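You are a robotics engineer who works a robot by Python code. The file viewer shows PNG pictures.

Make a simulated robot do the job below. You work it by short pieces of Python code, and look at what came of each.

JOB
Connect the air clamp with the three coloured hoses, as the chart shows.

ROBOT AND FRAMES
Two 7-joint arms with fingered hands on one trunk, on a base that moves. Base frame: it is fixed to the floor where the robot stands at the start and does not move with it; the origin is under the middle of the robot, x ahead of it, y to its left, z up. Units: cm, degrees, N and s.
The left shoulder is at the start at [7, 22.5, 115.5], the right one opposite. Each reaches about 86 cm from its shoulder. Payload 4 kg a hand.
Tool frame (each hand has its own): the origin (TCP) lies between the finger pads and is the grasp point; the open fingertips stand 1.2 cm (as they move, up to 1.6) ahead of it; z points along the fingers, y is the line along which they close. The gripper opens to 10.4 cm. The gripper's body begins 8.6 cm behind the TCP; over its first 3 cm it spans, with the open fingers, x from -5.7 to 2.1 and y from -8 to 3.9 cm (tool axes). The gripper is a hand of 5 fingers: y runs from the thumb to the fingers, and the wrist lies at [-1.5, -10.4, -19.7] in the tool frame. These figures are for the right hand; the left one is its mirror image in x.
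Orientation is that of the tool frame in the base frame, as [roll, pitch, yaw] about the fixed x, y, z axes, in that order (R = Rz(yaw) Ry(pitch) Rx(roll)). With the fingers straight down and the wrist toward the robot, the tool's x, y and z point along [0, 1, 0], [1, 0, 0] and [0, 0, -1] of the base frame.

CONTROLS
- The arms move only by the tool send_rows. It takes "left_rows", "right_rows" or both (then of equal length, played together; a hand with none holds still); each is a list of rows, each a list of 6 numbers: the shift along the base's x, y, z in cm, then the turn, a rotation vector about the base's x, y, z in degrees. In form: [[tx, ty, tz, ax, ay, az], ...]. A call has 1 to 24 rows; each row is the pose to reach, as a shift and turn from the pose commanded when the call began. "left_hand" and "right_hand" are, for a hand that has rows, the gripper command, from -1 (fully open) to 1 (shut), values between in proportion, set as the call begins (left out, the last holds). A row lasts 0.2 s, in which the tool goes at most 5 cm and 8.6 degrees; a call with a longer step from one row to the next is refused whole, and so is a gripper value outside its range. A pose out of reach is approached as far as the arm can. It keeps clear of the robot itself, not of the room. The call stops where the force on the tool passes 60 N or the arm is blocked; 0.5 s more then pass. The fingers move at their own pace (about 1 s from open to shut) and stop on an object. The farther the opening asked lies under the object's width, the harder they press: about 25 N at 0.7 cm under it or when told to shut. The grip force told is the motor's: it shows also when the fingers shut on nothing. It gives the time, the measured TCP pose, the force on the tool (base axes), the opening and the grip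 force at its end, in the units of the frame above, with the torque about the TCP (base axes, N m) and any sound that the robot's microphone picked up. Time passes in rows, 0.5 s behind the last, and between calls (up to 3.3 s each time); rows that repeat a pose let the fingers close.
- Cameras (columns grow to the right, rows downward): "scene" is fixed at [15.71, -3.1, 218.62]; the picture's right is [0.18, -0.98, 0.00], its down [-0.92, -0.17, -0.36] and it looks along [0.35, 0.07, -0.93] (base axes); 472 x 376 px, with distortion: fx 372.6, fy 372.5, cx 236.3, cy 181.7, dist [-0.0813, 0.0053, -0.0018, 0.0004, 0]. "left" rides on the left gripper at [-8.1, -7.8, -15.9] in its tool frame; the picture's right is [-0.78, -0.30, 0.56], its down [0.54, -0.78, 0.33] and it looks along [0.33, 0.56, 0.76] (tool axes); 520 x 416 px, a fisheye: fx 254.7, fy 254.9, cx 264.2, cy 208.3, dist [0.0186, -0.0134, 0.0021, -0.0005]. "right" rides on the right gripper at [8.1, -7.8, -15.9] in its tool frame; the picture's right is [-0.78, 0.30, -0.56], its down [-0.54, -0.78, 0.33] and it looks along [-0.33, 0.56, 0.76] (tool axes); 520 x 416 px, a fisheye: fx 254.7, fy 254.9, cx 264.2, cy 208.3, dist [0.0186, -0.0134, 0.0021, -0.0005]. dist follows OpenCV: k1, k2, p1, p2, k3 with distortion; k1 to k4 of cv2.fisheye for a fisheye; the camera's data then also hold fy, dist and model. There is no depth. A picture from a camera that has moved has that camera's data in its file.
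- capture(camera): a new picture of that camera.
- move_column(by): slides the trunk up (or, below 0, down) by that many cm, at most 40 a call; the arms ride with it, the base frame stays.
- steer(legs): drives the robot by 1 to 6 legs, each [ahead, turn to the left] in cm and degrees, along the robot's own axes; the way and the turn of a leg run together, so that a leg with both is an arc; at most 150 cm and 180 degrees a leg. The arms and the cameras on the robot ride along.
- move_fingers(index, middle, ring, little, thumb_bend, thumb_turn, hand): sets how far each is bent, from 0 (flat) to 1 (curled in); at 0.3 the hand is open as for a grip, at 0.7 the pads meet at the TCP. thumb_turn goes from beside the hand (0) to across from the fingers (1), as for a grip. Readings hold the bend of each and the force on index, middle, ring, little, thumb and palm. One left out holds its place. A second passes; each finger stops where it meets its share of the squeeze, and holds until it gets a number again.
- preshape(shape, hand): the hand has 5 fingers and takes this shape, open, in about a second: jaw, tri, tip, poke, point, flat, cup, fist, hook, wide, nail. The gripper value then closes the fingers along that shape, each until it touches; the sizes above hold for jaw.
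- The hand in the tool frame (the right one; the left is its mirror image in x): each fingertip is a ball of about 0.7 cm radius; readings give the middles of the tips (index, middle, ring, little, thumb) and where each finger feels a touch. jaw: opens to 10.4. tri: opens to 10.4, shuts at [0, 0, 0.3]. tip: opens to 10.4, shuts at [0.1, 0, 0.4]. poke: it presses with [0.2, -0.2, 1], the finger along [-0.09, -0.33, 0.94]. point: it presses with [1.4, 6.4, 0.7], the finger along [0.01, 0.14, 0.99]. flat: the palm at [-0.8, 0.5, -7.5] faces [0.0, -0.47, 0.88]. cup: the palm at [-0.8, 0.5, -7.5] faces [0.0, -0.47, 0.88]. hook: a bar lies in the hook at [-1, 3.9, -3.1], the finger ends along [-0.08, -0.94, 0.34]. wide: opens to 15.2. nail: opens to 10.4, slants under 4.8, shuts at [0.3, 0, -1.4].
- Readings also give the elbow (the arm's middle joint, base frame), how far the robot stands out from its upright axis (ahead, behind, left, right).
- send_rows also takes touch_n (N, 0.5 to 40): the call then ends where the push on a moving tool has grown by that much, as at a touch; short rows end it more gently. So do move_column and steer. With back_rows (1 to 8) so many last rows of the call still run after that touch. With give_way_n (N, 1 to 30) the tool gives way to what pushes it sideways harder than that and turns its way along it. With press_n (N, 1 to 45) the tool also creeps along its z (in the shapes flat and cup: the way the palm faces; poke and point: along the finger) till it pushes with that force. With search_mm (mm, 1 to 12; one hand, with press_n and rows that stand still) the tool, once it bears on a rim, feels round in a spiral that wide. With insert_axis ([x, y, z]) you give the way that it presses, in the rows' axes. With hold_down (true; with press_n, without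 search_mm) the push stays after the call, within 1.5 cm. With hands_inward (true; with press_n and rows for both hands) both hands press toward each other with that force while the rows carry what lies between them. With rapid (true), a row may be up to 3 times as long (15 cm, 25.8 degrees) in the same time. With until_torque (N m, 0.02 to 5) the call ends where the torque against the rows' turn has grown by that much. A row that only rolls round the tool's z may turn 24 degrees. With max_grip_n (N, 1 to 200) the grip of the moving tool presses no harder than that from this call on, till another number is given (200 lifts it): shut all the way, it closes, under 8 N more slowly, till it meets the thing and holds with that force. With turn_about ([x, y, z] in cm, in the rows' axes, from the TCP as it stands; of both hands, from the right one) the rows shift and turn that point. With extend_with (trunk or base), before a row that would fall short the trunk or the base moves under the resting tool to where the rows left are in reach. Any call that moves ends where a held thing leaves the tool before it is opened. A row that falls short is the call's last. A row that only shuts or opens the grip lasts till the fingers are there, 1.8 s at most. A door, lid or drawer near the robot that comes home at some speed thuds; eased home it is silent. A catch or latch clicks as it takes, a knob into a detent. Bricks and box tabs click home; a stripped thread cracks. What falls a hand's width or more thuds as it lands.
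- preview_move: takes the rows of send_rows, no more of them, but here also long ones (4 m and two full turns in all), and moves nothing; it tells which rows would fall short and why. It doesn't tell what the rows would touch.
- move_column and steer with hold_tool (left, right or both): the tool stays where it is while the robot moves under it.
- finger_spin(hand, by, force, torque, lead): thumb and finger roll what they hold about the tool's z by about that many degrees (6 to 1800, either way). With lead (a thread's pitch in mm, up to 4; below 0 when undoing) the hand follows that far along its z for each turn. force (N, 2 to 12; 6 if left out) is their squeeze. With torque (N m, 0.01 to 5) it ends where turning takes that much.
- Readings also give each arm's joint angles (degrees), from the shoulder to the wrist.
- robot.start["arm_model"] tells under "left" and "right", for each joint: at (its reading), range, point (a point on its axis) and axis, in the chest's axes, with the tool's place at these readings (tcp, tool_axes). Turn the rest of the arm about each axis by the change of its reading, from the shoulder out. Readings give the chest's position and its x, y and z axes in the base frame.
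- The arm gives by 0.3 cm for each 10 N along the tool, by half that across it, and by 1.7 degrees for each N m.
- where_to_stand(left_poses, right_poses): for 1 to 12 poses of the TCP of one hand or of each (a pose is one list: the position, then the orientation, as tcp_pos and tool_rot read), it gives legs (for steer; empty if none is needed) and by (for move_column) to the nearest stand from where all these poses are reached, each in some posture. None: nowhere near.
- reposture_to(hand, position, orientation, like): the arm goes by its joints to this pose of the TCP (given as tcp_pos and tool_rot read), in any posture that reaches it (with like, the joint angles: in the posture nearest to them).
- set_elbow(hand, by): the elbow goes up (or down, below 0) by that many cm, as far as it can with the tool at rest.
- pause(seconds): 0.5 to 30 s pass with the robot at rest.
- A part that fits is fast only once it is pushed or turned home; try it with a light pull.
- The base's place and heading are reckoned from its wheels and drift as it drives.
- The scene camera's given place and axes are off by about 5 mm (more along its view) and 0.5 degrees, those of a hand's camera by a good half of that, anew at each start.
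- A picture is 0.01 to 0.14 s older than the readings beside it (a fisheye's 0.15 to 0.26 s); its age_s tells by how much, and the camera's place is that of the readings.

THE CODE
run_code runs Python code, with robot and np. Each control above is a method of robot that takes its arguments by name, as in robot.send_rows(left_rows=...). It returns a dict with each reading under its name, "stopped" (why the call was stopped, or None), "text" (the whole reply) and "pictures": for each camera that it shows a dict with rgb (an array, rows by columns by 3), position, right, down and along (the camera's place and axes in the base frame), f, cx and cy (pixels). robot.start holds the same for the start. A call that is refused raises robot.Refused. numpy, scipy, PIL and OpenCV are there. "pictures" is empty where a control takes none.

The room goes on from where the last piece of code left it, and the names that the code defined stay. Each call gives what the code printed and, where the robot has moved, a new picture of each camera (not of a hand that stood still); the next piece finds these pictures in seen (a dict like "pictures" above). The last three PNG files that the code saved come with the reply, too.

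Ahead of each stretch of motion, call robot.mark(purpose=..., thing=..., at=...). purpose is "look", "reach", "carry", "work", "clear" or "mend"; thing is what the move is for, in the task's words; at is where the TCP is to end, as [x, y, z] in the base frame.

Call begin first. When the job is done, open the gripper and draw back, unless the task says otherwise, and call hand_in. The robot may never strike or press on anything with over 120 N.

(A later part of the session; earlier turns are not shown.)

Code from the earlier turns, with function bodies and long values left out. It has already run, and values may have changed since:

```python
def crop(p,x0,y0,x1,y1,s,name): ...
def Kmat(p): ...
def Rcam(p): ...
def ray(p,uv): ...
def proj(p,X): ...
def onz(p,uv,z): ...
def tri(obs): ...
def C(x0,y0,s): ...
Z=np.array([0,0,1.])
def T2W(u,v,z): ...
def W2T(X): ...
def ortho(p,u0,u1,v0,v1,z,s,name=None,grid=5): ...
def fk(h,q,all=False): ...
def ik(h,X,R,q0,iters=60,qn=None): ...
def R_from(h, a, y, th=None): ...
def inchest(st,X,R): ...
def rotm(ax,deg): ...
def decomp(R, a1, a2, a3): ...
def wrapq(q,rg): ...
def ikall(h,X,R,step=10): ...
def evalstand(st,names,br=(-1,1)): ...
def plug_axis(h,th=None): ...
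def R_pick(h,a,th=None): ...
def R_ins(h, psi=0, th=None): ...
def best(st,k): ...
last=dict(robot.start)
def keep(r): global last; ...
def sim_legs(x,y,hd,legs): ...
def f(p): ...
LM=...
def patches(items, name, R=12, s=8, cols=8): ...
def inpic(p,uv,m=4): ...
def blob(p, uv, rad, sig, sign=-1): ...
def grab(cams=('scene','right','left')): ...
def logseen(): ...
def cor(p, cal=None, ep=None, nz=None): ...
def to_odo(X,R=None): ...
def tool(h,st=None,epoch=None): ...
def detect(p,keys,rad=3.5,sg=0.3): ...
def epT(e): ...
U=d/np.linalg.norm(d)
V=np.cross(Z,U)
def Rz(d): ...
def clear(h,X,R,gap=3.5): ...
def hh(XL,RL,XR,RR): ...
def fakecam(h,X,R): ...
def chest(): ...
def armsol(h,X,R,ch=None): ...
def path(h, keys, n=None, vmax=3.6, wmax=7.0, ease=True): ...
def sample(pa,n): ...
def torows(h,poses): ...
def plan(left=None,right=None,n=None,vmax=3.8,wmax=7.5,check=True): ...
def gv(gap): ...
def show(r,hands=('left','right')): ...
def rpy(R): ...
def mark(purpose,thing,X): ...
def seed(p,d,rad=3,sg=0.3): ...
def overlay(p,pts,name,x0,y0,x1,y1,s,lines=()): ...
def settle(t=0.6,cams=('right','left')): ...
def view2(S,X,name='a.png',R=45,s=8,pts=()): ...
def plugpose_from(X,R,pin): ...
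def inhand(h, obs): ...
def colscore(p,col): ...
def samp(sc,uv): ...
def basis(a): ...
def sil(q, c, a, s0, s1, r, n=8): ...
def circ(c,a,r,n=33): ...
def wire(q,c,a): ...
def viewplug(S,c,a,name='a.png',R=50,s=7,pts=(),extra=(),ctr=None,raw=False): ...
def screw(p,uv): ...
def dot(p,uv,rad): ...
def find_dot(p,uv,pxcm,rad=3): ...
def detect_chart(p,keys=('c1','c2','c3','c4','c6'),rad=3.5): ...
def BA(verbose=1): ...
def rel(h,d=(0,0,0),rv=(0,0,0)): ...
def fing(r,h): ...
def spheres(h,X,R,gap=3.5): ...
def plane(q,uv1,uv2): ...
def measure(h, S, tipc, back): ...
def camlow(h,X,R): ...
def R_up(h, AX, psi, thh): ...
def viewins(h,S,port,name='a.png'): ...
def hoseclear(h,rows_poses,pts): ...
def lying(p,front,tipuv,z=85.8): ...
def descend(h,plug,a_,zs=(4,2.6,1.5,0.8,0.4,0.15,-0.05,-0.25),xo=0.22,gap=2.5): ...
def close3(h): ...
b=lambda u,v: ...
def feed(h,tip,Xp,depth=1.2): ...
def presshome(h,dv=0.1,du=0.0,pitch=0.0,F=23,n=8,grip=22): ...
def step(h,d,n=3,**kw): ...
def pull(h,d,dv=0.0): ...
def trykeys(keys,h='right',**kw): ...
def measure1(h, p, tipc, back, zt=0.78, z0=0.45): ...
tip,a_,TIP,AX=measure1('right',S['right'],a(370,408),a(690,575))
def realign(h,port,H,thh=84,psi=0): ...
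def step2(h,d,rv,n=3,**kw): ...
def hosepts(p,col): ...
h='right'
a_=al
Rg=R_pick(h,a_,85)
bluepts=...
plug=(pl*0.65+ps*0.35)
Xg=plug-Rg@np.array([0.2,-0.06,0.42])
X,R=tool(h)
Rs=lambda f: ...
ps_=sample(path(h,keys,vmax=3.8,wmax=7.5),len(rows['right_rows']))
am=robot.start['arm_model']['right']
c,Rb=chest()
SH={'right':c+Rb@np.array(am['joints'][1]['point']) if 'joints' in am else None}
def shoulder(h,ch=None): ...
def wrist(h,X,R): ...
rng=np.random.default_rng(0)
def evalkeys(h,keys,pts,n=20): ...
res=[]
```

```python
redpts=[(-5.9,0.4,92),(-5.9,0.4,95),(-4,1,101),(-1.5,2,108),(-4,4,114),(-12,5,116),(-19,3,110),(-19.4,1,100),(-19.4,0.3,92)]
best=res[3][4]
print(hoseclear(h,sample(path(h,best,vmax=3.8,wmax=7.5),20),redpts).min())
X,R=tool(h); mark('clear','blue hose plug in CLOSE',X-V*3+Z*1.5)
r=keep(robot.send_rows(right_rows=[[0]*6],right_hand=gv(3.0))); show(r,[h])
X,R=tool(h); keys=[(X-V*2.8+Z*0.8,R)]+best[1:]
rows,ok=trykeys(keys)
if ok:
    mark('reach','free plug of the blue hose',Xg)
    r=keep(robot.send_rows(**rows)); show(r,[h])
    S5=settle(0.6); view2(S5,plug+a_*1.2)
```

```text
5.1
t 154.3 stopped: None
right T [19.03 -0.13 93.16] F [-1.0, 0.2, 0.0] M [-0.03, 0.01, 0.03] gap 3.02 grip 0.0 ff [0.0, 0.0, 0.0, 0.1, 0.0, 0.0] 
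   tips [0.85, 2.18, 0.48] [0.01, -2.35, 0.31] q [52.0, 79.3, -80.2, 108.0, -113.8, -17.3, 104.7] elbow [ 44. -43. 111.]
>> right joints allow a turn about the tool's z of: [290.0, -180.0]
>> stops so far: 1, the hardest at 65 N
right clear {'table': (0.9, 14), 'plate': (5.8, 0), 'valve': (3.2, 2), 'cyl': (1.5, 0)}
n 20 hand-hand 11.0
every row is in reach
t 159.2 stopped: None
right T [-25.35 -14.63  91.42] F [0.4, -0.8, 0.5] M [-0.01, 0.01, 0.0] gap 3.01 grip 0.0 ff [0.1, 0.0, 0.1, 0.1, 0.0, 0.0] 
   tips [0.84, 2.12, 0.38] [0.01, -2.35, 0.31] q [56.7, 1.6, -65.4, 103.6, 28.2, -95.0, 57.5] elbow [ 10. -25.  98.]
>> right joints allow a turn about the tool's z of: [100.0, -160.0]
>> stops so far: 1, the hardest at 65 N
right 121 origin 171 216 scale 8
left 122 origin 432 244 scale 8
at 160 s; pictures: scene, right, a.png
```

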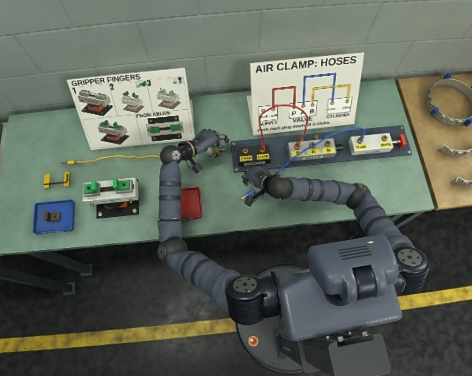

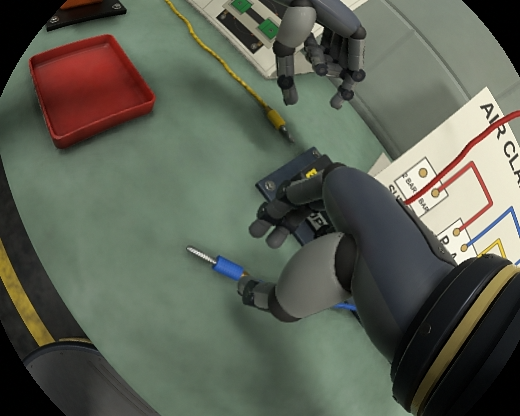

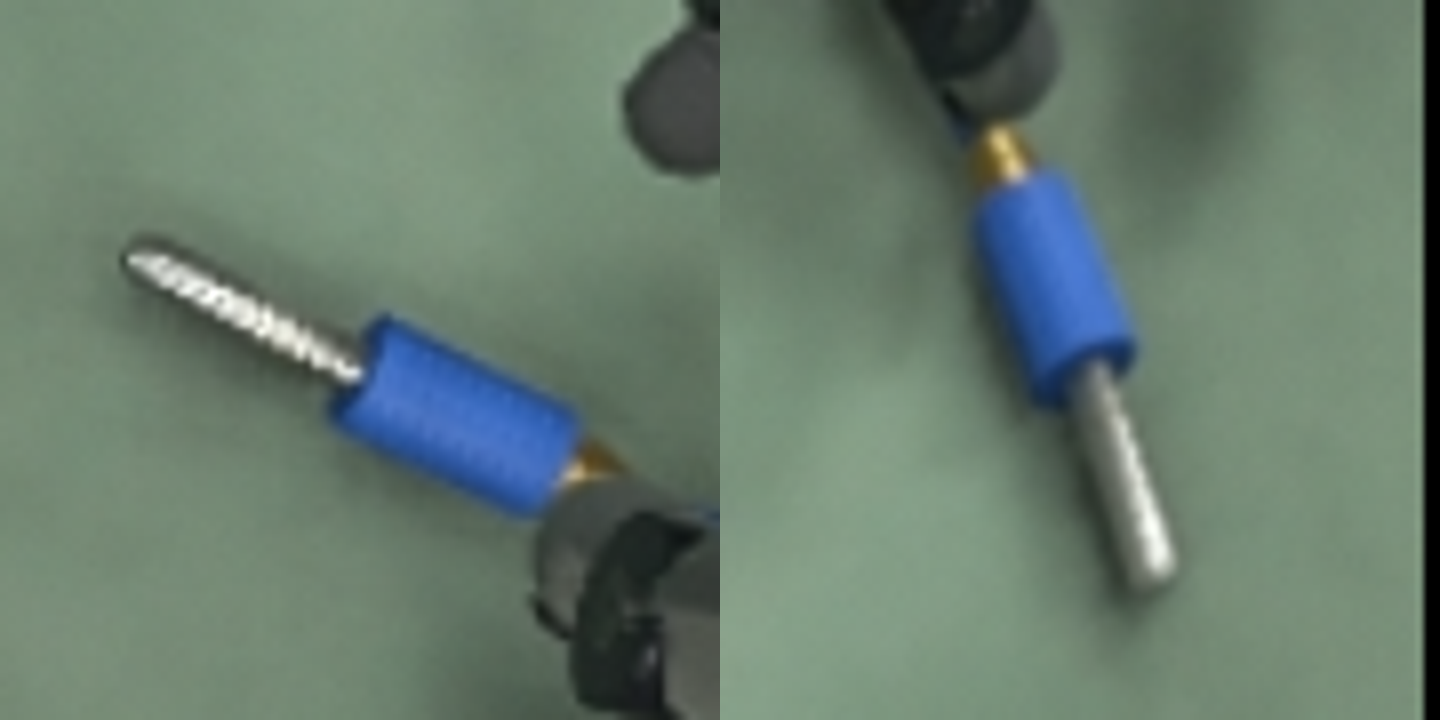

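```python
cr=C(171,216,8); cl=C(432,244,8)
pr_,ar=lying(S5['right'],cr(358,362),cr(121,250))
pl,al=lying(S5['left'],cl(367,377),cl(437,590))
plug=pr_*0.75+pl*0.25; a_=(ar+al)/np.linalg.norm(ar+al)
Rg=R_pick(h,a_,85); Xg=plug-Rg@np.array([0.25,-0.06,0.42])
print(robot.preview_move(right_rows=torows(h,[(Xg+Z*z,Rg) for z in (4,2,0)]))['text'])
r=descend(h,plug,a_,xo=0.25)
S6=grab(('right','left')); viewplug(S6,plug,a_)
```

```text
nipple 3.02 centre [-25.68 -14.85  85.8 ] dir [-0.87 -0.49]
nipple 2.91 centre [-25.74 -14.93  85.8 ] dir [-0.9  -0.44]
every row is in reach
right fingertips at the last pose, as now bent (base frame): [[62.7, 2.4, 86.0], [64.0, 1.1, 85.9], [63.5, -2.4, 91.6], [64.2, -3.4, 92.2], [60.2, -1.5, 86.0]]
t 163.2 stopped: stopped in row 8 (right hand): the force on the tool changed by as much as was asked; the commanded pose now lies on the row's line, as far along as the tool got
right T [-25.45 -14.69  86.27] F [0.7, 0.3, 2.7] M [0.03, -0.05, 0.0] gap 2.37 grip 0.1 ff [0.0, 2.1, 0.0, 0.0, 0.0, 0.0] 
   tips [0.91, 1.94, 0.36] [0.01, -1.98, 0.25] q [52.5, 4.2, -69.3, 101.8, 25.3, -86.7, 56.3] elbow [ 11. -26.  96.]
>> right joints allow a turn about the tool's z of: [100.0, -150.0]
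>> stops so far: 1, the hardest at 65 N
>> stopped in row 8 (right hand): the force on the tool changed by as much as was asked; the commanded pose now lies on the row's line, as far along as the tool got
   tips [[0.91, 1.94, 0.36], [-0.85, 1.98, 0.43], [0.01, -1.98, 0.25]] touch [[-1.37, 1.72, 1.17]] ff [0.0, 2.1, 0.0, 0.0, 0.0, 0.0] bend [0.6, 0.6, 0.95, 0.96, 0.61, 1.0]
plug in tool [ 0.26 -0.04  0.49]
right 123 origin 189 198 scale 7
left 124 origin 426 239 scale 7
at 163 s; pictures: scene, right, a.png
```

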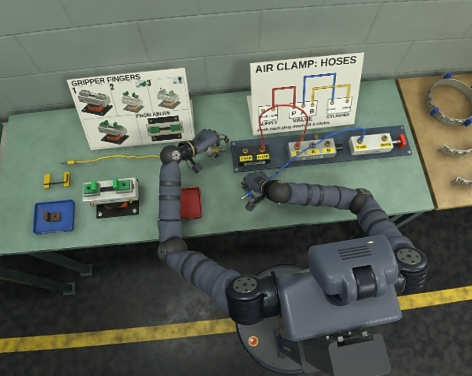

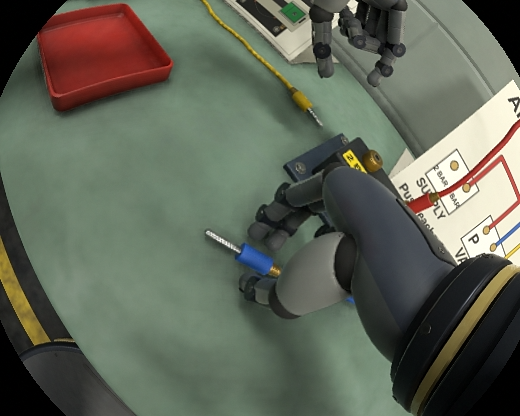

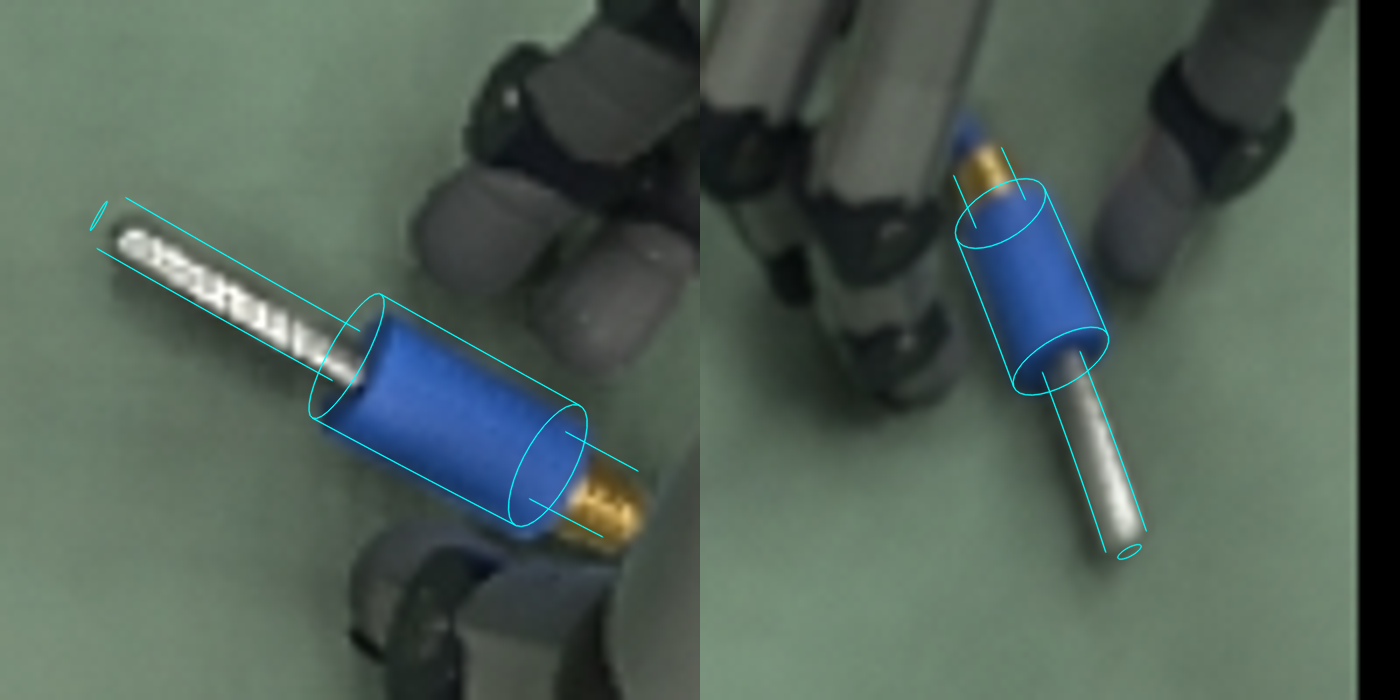

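```python
r=close3(h)
S6=grab(('right','left')); X,R=tool(h); viewplug(S6,X+R@(TIP-AX*4.3),R@AX,raw=True)
```

```text
t 165.2 stopped: None
right T [-25.56 -14.63  86.29] F [0.8, 1.2, 1.1] M [0.01, 0.03, -0.02] gap 0.89 grip 13.8 ff [6.9, 5.8, 0.1, 0.0, 12.6, 0.0] 
   tips [0.89, 1.11, 0.44] [0.01, -1.31, 0.32] q [52.6, 4.1, -69.2, 101.6, 25.4, -86.6, 56.2] elbow [ 11. -25.  96.]
>> right joints allow a turn about the tool's z of: [100.0, -150.0]
>> stops so far: 1, the hardest at 65 N
   tips [[0.89, 1.11, 0.44], [-0.95, 1.28, 0.42], [0.01, -1.31, 0.32]] touch [[0.91, 0.59, 0.49], [-0.86, 0.69, 0.45], [-0.01, -0.78, 0.4]] ff [6.9, 5.8, 0.1, 0.0, 12.6, 0.0] bend [0.66, 0.67, 1.0, 1.0, 0.66, 1.0]
right 125 origin 188 199 scale 7
left 126 origin 427 239 scale 7
at 165 s; pictures: scene, right, a.png
```

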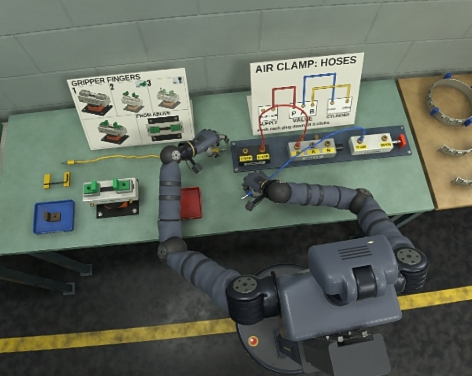

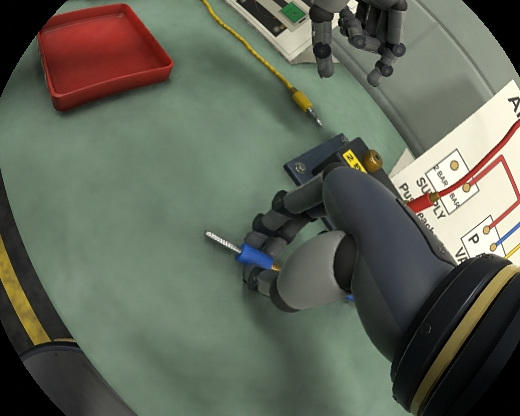

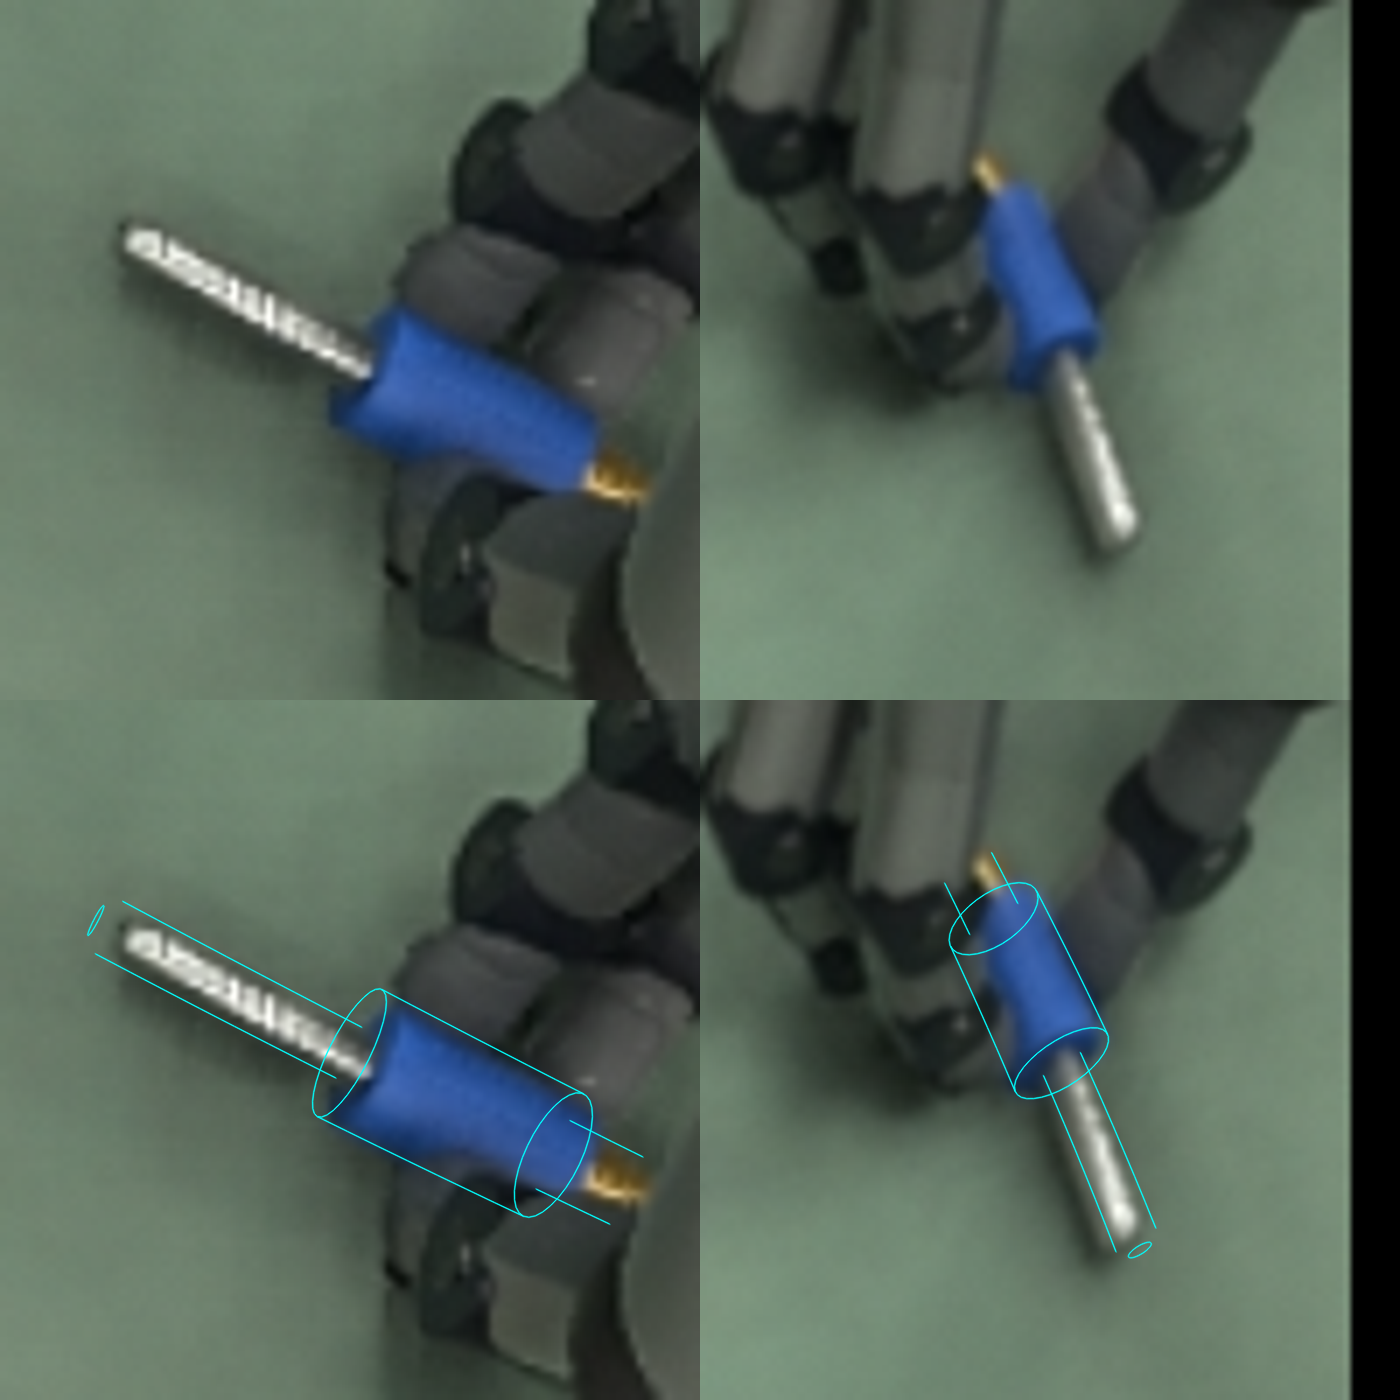

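```python
cr=C(188,199,7); cl=C(427,239,7)
tip,ax_,TIP,AX=measure(h,S6,{'right':cr(140,240),'left':cl(418,528)},{'right':cr(368,372),'left':cl(362,360)})
print(measure1(h,S6['right'],cr(140,240),cr(368,372)))
TIP=np.array([4.42,-0.28,0.78]); AX=np.array([1,-0.035,0.07]); AX/=np.linalg.norm(AX)
port=LM['A']; Ri=R_up(h,AX,0,83); Xi=port+Z*1.2-Ri@TIP
X,R=tool(h)
keys=[(X+Z*3+U*0.8,R),(T2W(-15.5,-13.5,94),R_ins(h,-48,15)),(T2W(-5.5,-10.5,98),R_ins(h,-28,35)),(T2W(-0.2,-6,99.3),R_ins(h,-10,55)),(T2W(0.2,-1.8,98.8),R_ins(h,0,74)),(Xi,Ri)]
rows,ok=trykeys(keys,vmax=3.0,wmax=7.0)
ps_=sample(path(h,keys,vmax=3.0,wmax=7.0),len(rows['right_rows']))
print(ok,hoseclear(h,ps_,redpts)); print([round(float(camlow(h,*p)),1) for p in ps_]); print([W2T(p[0]+p[1]@TIP).round(1).tolist() for p in ps_])
print(armsol(h,Xi,Ri))
```

```text
tip T [-29.39 -16.88  85.73] res [-0.31 -0.05 -0.25 -0.35] lean (U,V) deg [-51.26 -25.59] tool tip [ 4.37 -0.2   0.94] tool axis [0.99 0.02 0.1 ] theta 84.1
tool tip [ 4.39 -0.27  0.77] axis [1.   0.01 0.07] tip T [-29.36 -16.94  85.91] lean [-50.9 -26.3]
(array([59.29,  2.94, 85.91]), array([-0.7 ,  0.72,  0.02]), array([ 4.39, -0.27,  0.77]), array([1.  , 0.01, 0.07]))
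right clear {'table': (1.4, 1), 'plate': (5.1, 4), 'supply': (5.7, 4), 'valve': (4.9, 0)}
n 19 hand-hand 11.3
every row is in reach
True [ 9.7  9.6  9.4  9.5  9.7  9.9 10.5  9.9  9.1  8.   7.1  6.3  5.5  4.5  3.6  2.6  1.7  1.4  1.4]
[103.5, 105.5, 106.2, 106.4, 106.5, 106.5, 106.5, 106.4, 106.0, 105.2, 104.1, 102.8, 101.5, 99.8, 97.7, 95.5, 93.0, 90.1, 88.6]
[[-29.2, -17.0, 87.2], [-28.2, -17.0, 89.2], [-25.9, -17.0, 90.4], [-23.0, -16.9, 91.1], [-19.9, -16.6, 91.7], [-17.0, -16.2, 92.5], [-14.0, -15.7, 93.3], [-11.0, -15.0, 94.0], [-8.3, -14.1, 94.6], [-6.1, -13.1, 94.9], [-4.1, -11.8, 95.1], [-2.2, -10.4, 95.3], [-0.8, -8.9, 95.3], [-0.1, -7.2, 95.1], [0.3, -5.5, 94.9], [0.4, -3.7, 94.6], [0.4, -1.8, 94.2], [0.2, -0.3, 93.1], [0.1, 0.4, 92.4]]
(25, array([  91.,   52., -121.,  119.,  -41.,  -41.,   42.]), array([ 38., -29., 115.]), array([ 11., -19., 100.]))
at 165 s; pictures: scene
```

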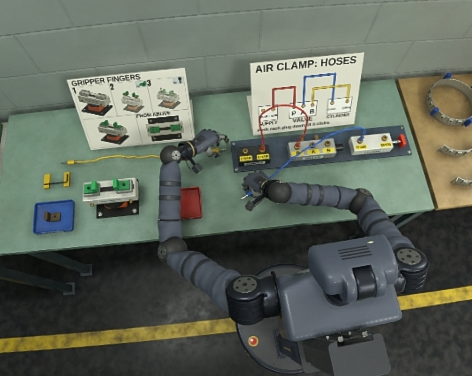

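```python
TIP=np.array([4.39,-0.24,0.82]); AX=np.array([1,0.0,0.08]); AX/=np.linalg.norm(AX)
Ri=R_up(h,AX,0,83); Xi=port+Z*1.2-Ri@TIP; keys[-1]=(Xi,Ri)
rows,ok=trykeys(keys,vmax=3.0,wmax=7.0)
if ok:
    mark('carry','blue hose plug to port A',Xi)
    r=keep(robot.send_rows(**rows)); show(r,[h]); fing(r,h)
    S7=settle(0.8)
    for c_ in S7: detect_chart(S7[c_])
    detect(S7['left'],['2bar','sFL','sBL'])
    BA(1); viewins(h,S7,LM['A']); crop(S7['left'],0,0,520,416,2,'b.png')
```

```text
right clear {'table': (1.4, 1), 'plate': (5.1, 4), 'supply': (5.7, 4), 'valve': (4.8, 0)}
n 19 hand-hand 11.3
every row is in reach
t 169.4 stopped: None
right T [-0.27  0.1  96.68] F [0.4, -0.3, -1.6] M [-0.03, 0.06, -0.02] gap 0.86 grip 14.0 ff [6.5, 6.1, 0.0, 0.1, 12.6, 0.0] 
   tips [0.89, 1.11, 0.44] [0.01, -1.31, 0.32] q [44.5, 53.2, -63.6, 118.9, -11.9, -26.1, -11.3] elbow [ 37. -35. 101.]
>> right joints allow a turn about the tool's z of: [70.0, -190.0]
>> stops so far: 1, the hardest at 65 N
   tips [[0.89, 1.11, 0.44], [-0.8, 1.19, 0.37], [0.01, -1.31, 0.32]] touch [[0.84, 0.6, 0.54], [-0.91, 0.62, 0.39], [-0.03, -0.76, 0.45]] ff [6.5, 6.1, 0.0, 0.1, 12.6, 0.0] bend [0.67, 0.67, 1.0, 1.0, 0.66, 1.0]
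ep [ 0.5  -0.42 -0.72]
120 left 7 rms 0.21 max 0.45 sFL [-0.   -0.02  0.01  0.01  0.    0.01]
127 right 4 rms 0.06 max 0.12 c6 [ 0.   -0.01  0.01  0.03  0.01 -0.  ]
128 left 7 rms 0.20 max 0.48 sBL [-0.03 -0.04  0.02  0.06 -0.04  0.  ]
right 127 origin 171 201 scale 10
left 128 origin 350 78 scale 10
at 170 s; pictures: scene, right, a.png, b.png
```

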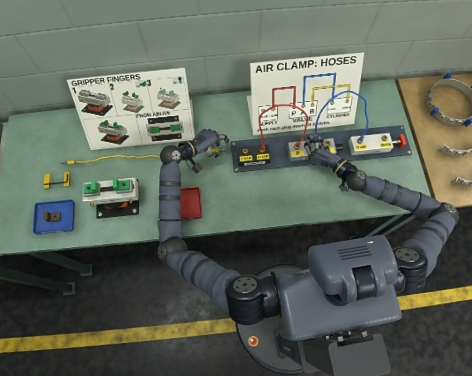

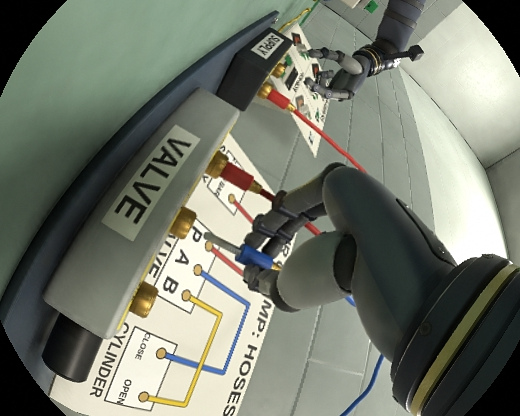

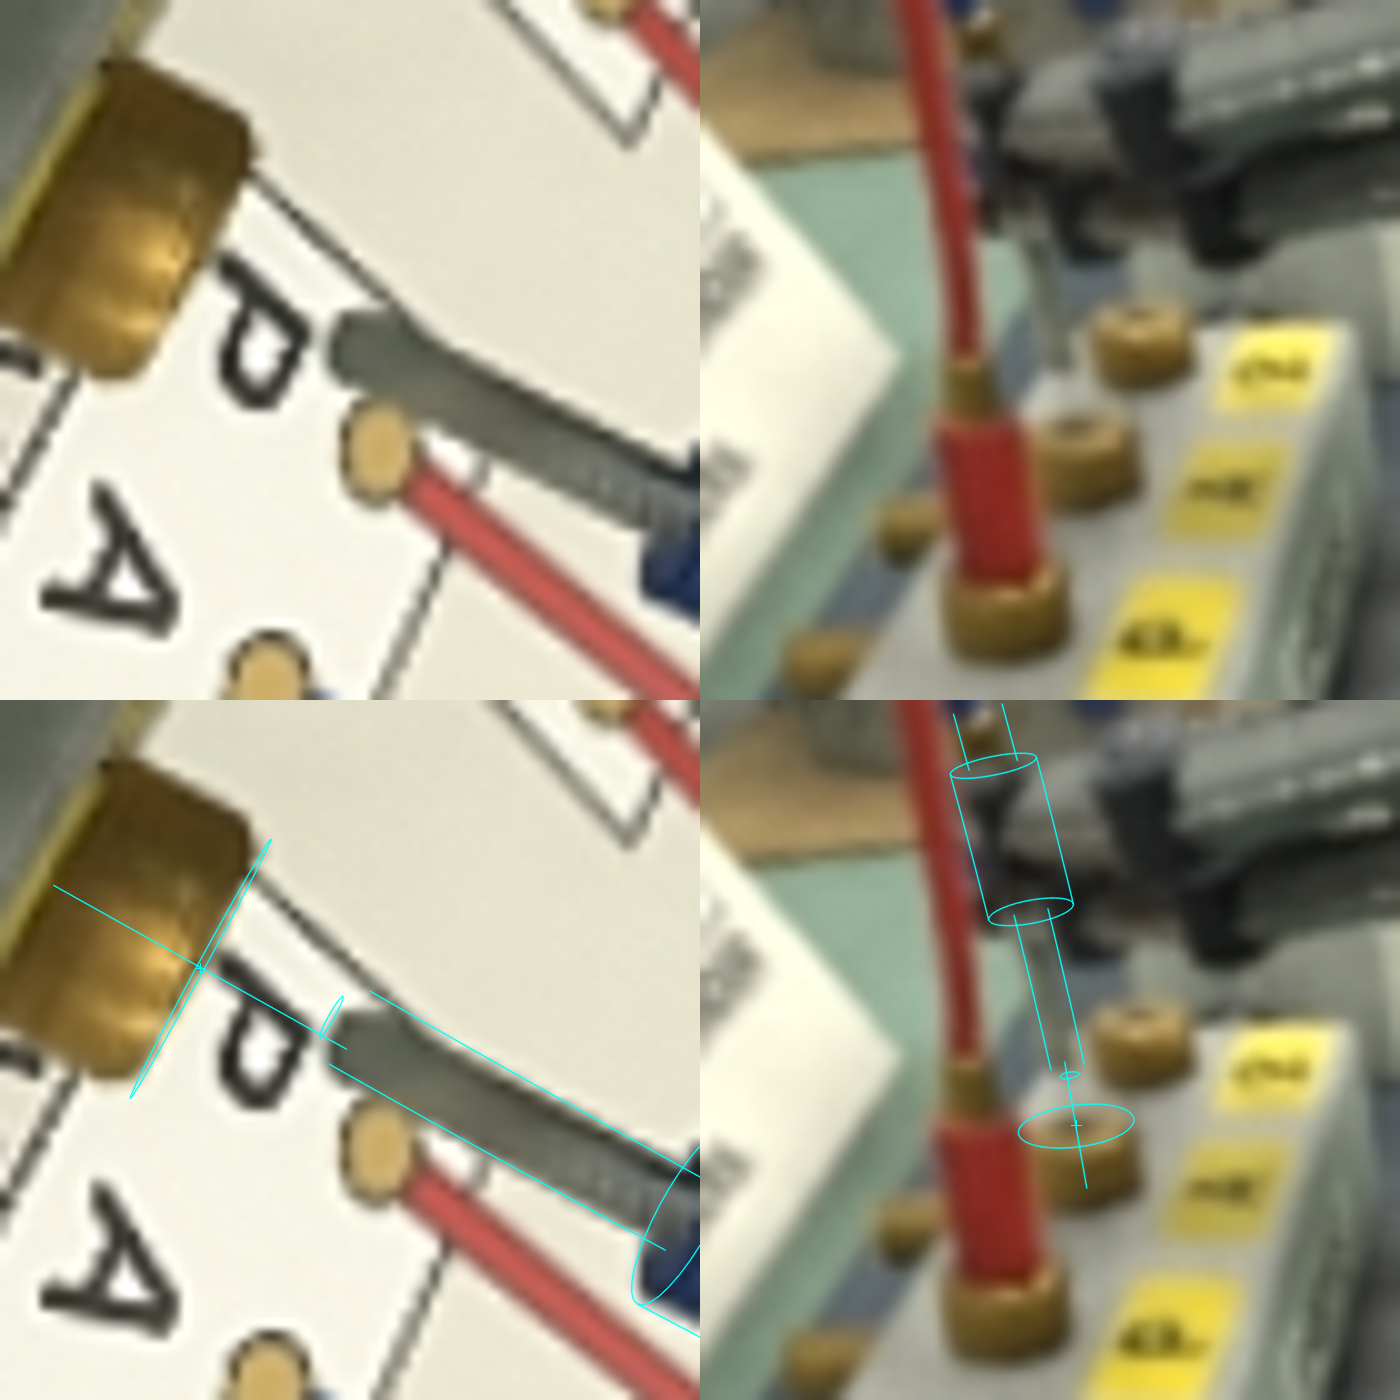

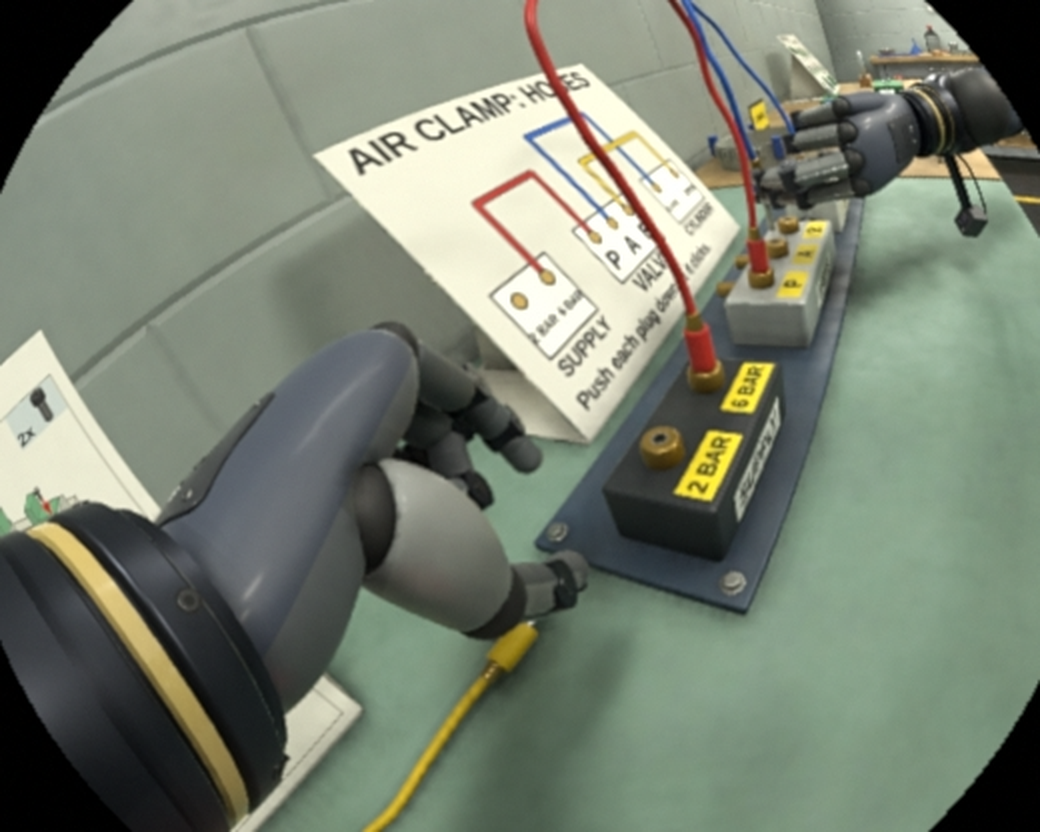

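```python
cr=C(171,201,10); cl=C(350,78,10)
tip,ax_,T1,A1=measure(h,S7,{'right':cr(367,349),'left':cl(362,361)},{'right':cr(665,512),'left':cl(340,240)})
measure1(h,S7['right'],cr(367,349),cr(665,512))
Xp,e=tri([(cor(S7['right']),cr(192,262)),(cor(S7['left']),cl(376,426))]); print('port',W2T(Xp),e,W2T(LM['A']),'off',W2T(tip)-W2T(Xp))
```

```text
tip T [ 0.01  0.46 92.27] res [-0.14 -0.14 -0.04 -0.47] lean (U,V) deg [-0.67  0.42] tool tip [ 4.35 -0.28  0.9 ] tool axis [0.99 0.01 0.13] theta 82.7
tool tip [ 4.36 -0.35  0.76] axis [ 1.   -0.01  0.07] tip T [ 0.08  0.32 92.27] lean [ 0.73 -2.79]
port [ 0.1   0.44 91.18] [0.07 0.08 0.04 0.24] [ 0.1   0.45 91.24] off [-0.08  0.01  1.08]
at 170 s; pictures: none, as the robot has not moved
```

```python
TIP=T1; AX=A1*0.6+AX*0.4; AX/=np.linalg.norm(AX); port=LM['A']
X,R=tool(h); mark('work','blue hose plug into port A',X-Z*4)
r=feed(h,port+U*(-0.07)+V*(-0.04)+Z*1.05,port,depth=1.9)
S3=settle(0.5)
viewins(h,S3,port)
```

```text
t 172.4 stopped: stopped in row 7 (right hand): the force on the tool changed by as much as was asked; the commanded pose now lies on the row's line, as far along as the tool got
right T [ 0.03  0.08 94.69] F [-1.4, -1.5, -1.2] M [-0.04, 0.02, 0.0] gap 0.86 grip 13.6 ff [6.0, 6.5, 0.1, 0.0, 13.4, 0.0] 
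   tips [0.73, 1.06, 0.35] [0.01, -1.31, 0.32] q [39.8, 52.0, -61.4, 116.9, -16.6, -24.0, -10.1] elbow [ 36. -36.  99.]
>> right joints allow a turn about the tool's z of: [70.0, -190.0]
>> stops so far: 1, the hardest at 65 N
>> stopped in row 7 (right hand): the force on the tool changed by as much as was asked; the commanded pose now lies on the row's line, as far along as the tool got
   tips [[0.73, 1.06, 0.35], [-0.95, 1.07, 0.45], [0.01, -1.31, 0.32]] touch [[0.8, 0.59, 0.48], [-0.95, 0.72, 0.47], [-0.01, -0.77, 0.4]] ff [6.0, 6.5, 0.1, 0.0, 13.4, 0.0] bend [0.67, 0.67, 1.0, 1.0, 0.66, 1.0]
tip [ 0.21  0.03 -0.98] cam 86.5362292703776
right 129 origin 196 212 scale 10
left 130 origin 350 77 scale 10
at 173 s; pictures: scene, right, a.png
```

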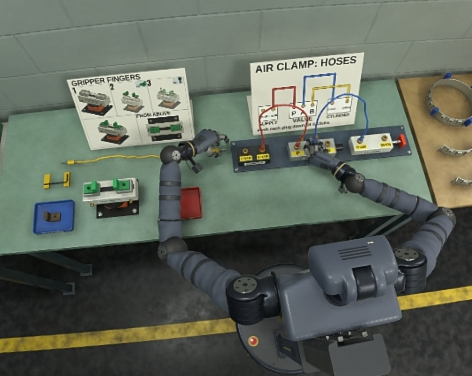

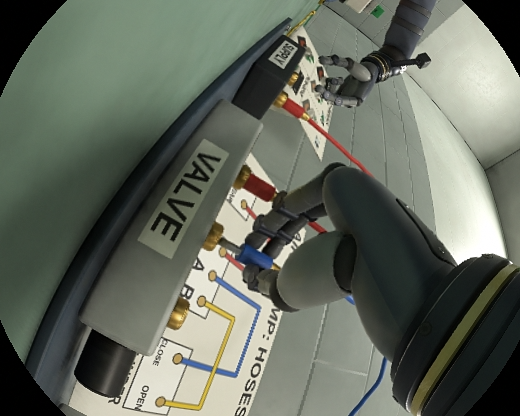

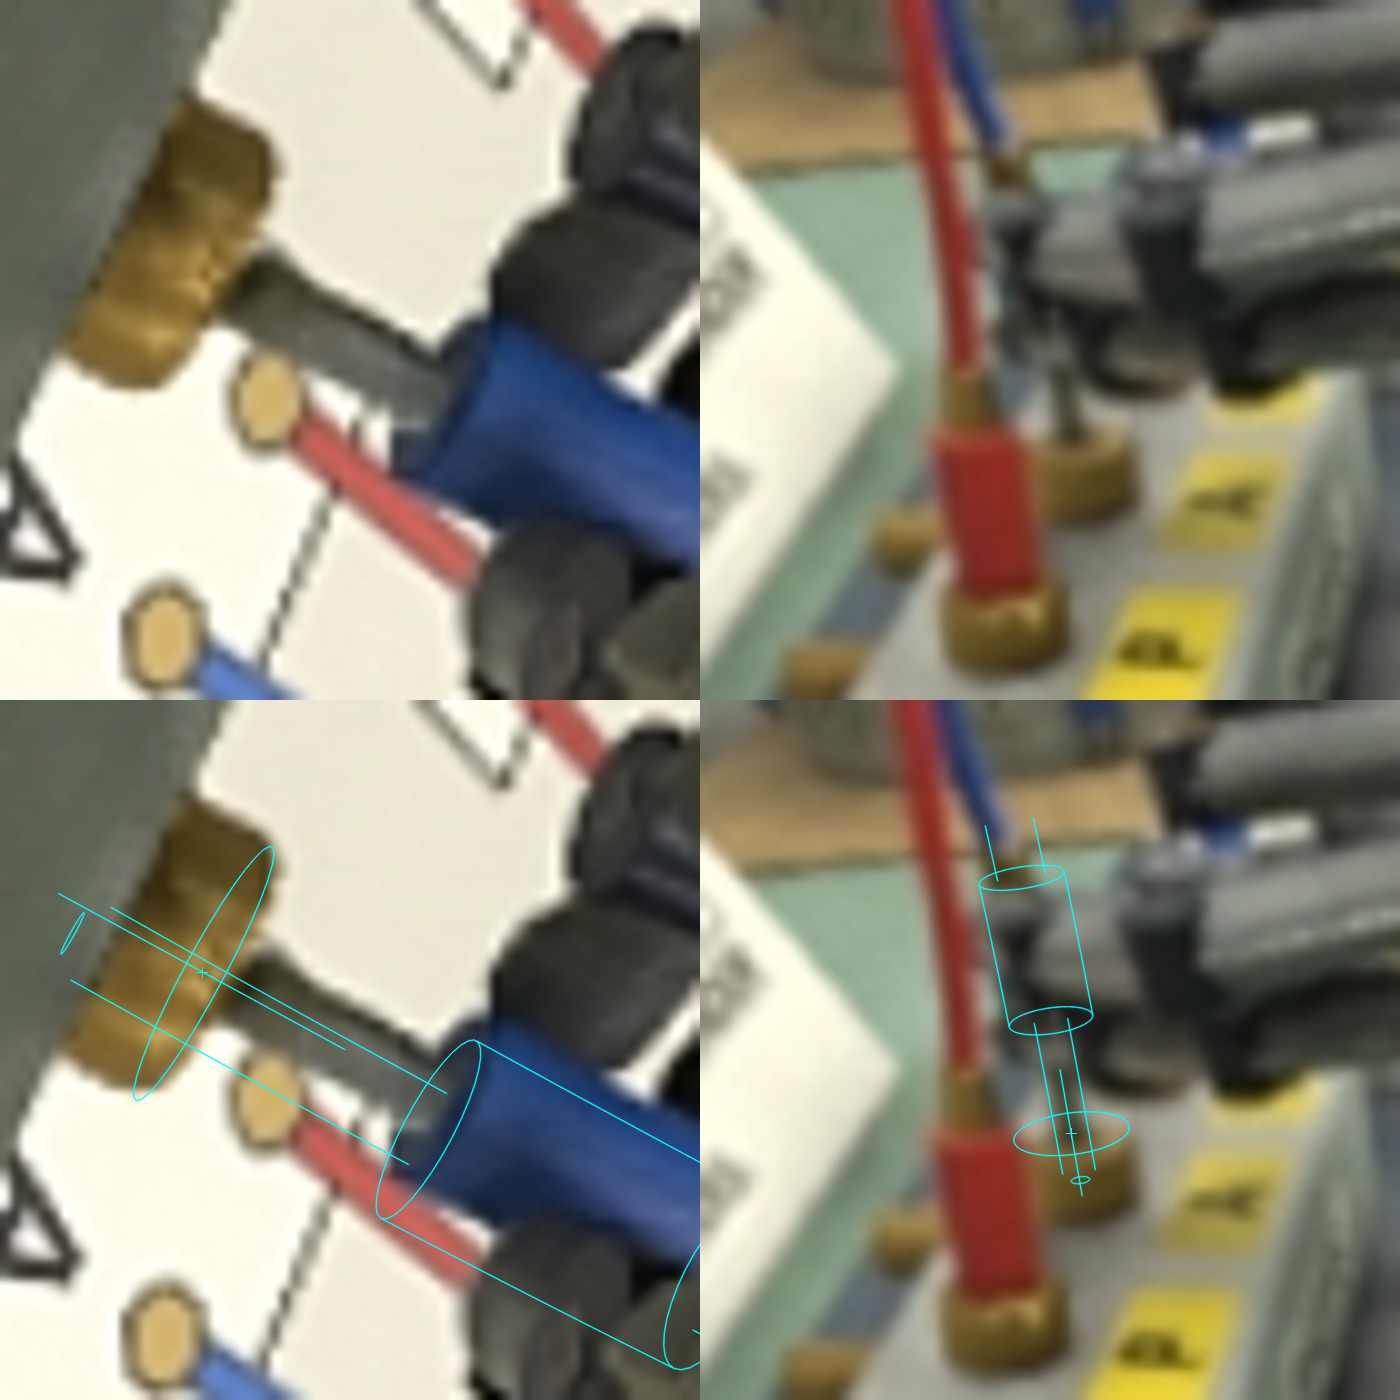

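```python
r=step2(h,-Z*2.0-V*0.12+U*0.0,-U*1.0,n=4,right_hand=1,max_grip_n=200)
S3=grab(('right','left'))
viewins(h,S3,port)
```

```text
t 174.2 stopped: None
right T [-0.15 -0.12 93.58] F [-1.8, -3.0, 13.8] M [0.11, -0.02, -0.02] gap 0.66 grip 25.4 ff [10.5, 11.3, 0.0, 0.0, 25.0, 0.1] 
   tips [0.63, 0.9, 0.42] [-0.29, -1.34, 0.29] q [37.8, 51.3, -60.6, 115.9, -18.2, -22.8, -9.6] elbow [ 36. -37.  98.]
>> right joints allow a turn about the tool's z of: [70.0, -190.0]
>> stops so far: 1, the hardest at 65 N
   tips [[0.63, 0.9, 0.42], [-0.96, 1.04, 0.32], [-0.29, -1.34, 0.29]] touch [[0.6, 0.54, 0.43], [-0.86, 0.55, 0.38], [-0.24, -0.79, 0.42]] ff [10.5, 11.3, 0.0, 0.0, 25.0, 0.1] bend [0.69, 0.68, 1.0, 1.0, 0.66, 1.0]
   mean F (U,V,Z) [ 2.15 -2.36 13.92] camlow 85.51332135726683
right 131 origin 210 219 scale 10
left 132 origin 350 78 scale 10
at 174 s; pictures: scene, right, a.png
```

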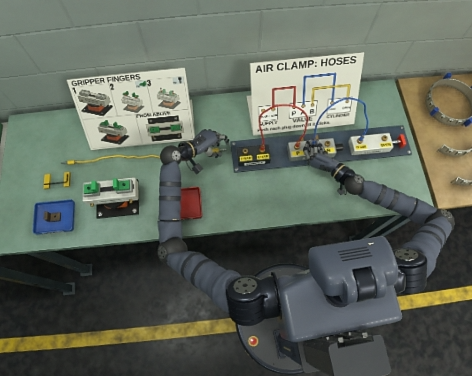

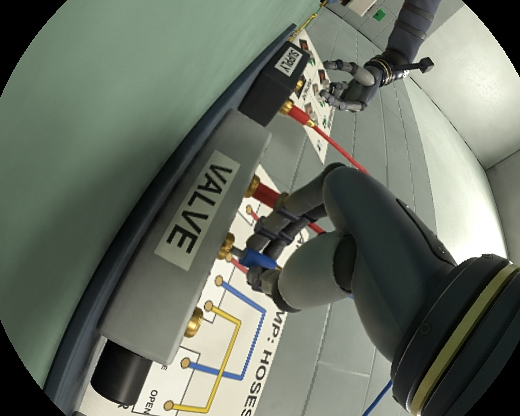

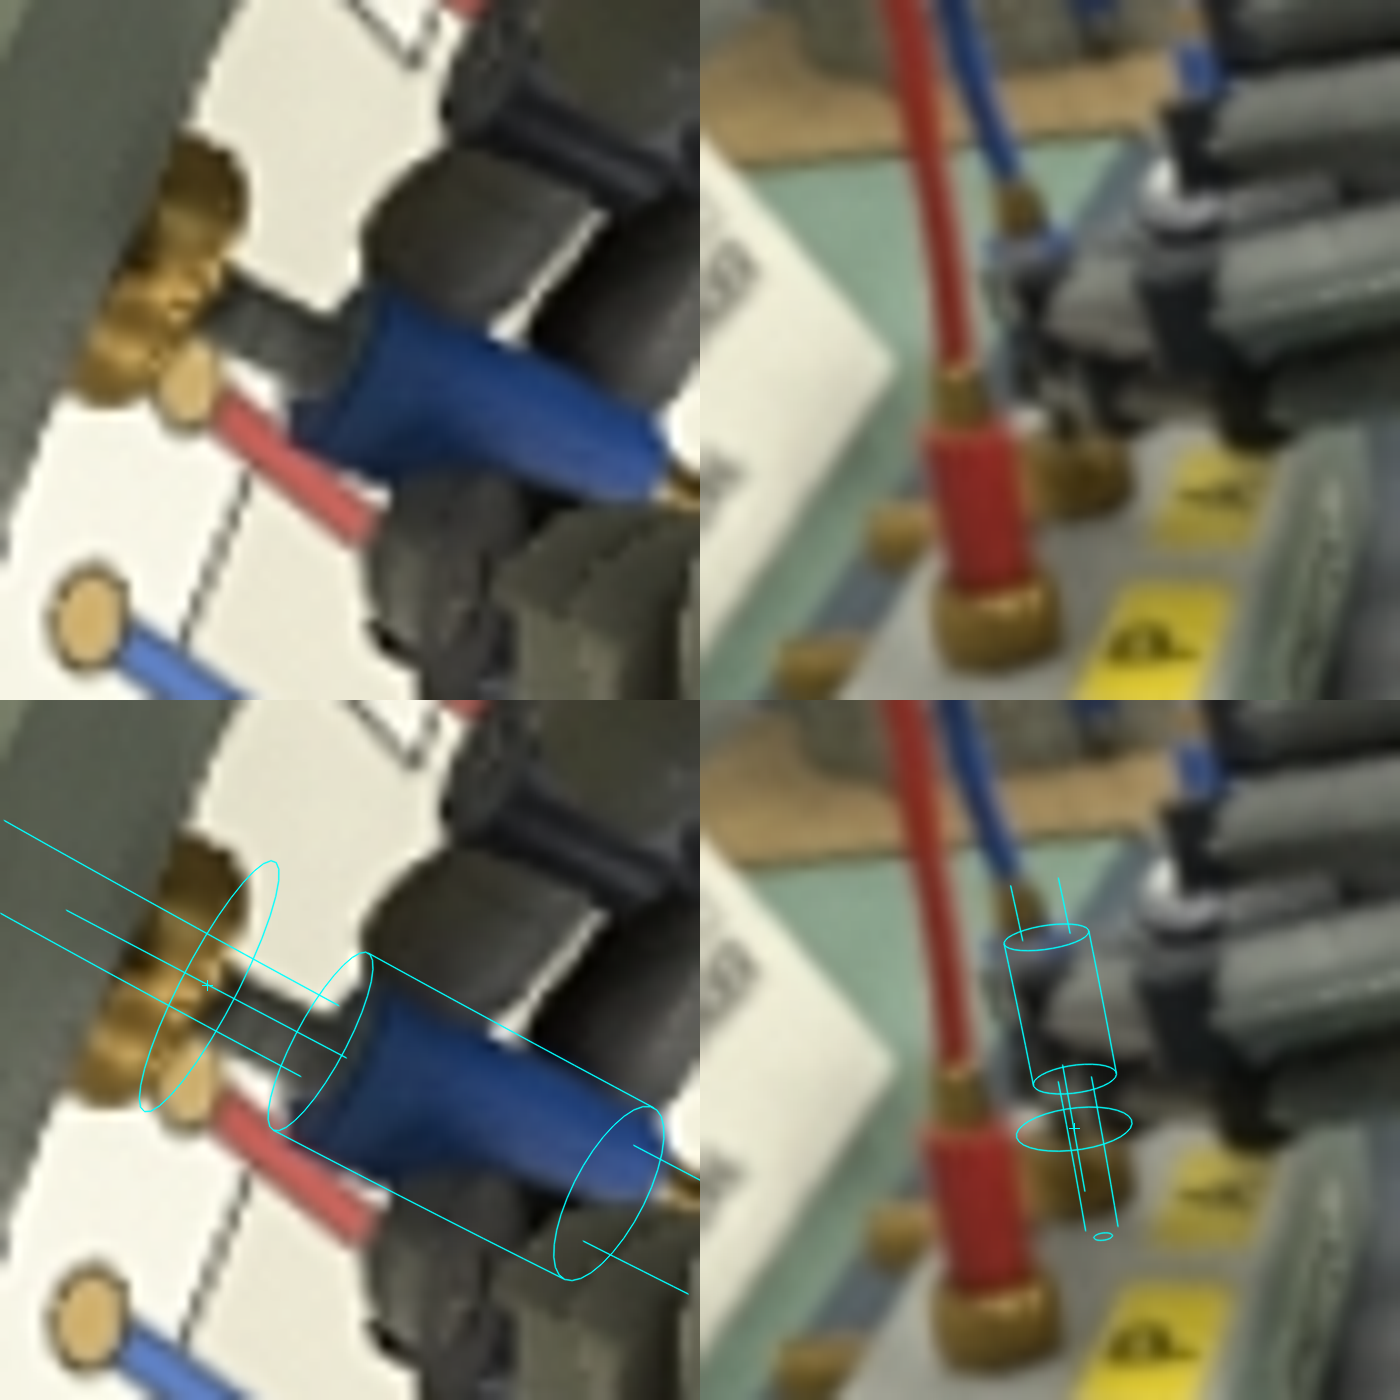

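```python
r=step2(h,-Z*1.0+U*0.1+V*0.03,-U*1.0,n=4)
S3=grab(('right','left'))
viewins(h,S3,port)
```

```text
t 175.9 stopped: None
right T [-0.07 -0.4  92.49] F [-6.6, -6.9, 13.1] M [0.02, -0.13, -0.05] gap 0.54 grip 7.9 ff [6.8, 11.1, 0.0, 0.0, 17.5, 0.0] 
   tips [0.72, 0.3, 0.19] [-0.82, -1.19, 0.18] q [36.4, 50.9, -60.2, 115.2, -18.9, -22.3, -9.2] elbow [ 36. -37.  98.]
>> right joints allow a turn about the tool's z of: [70.0, -190.0]
>> stops so far: 1, the hardest at 65 N
   tips [[0.72, 0.3, 0.19], [-1.12, 1.02, 0.29], [-0.82, -1.19, 0.18]] touch [[0.71, 0.31, 0.44], [-1.11, 0.7, 0.49], [-0.76, -0.69, 0.38]] ff [6.8, 11.1, 0.0, 0.0, 17.5, 0.0] bend [0.72, 0.68, 1.0, 1.0, 0.66, 1.0]
   mean F (U,V,Z) [ 3.61 -7.14 13.23] camlow 84.66536623675184
right 133 origin 220 222 scale 10
left 134 origin 349 79 scale 10
at 176 s; pictures: scene, right, a.png
```

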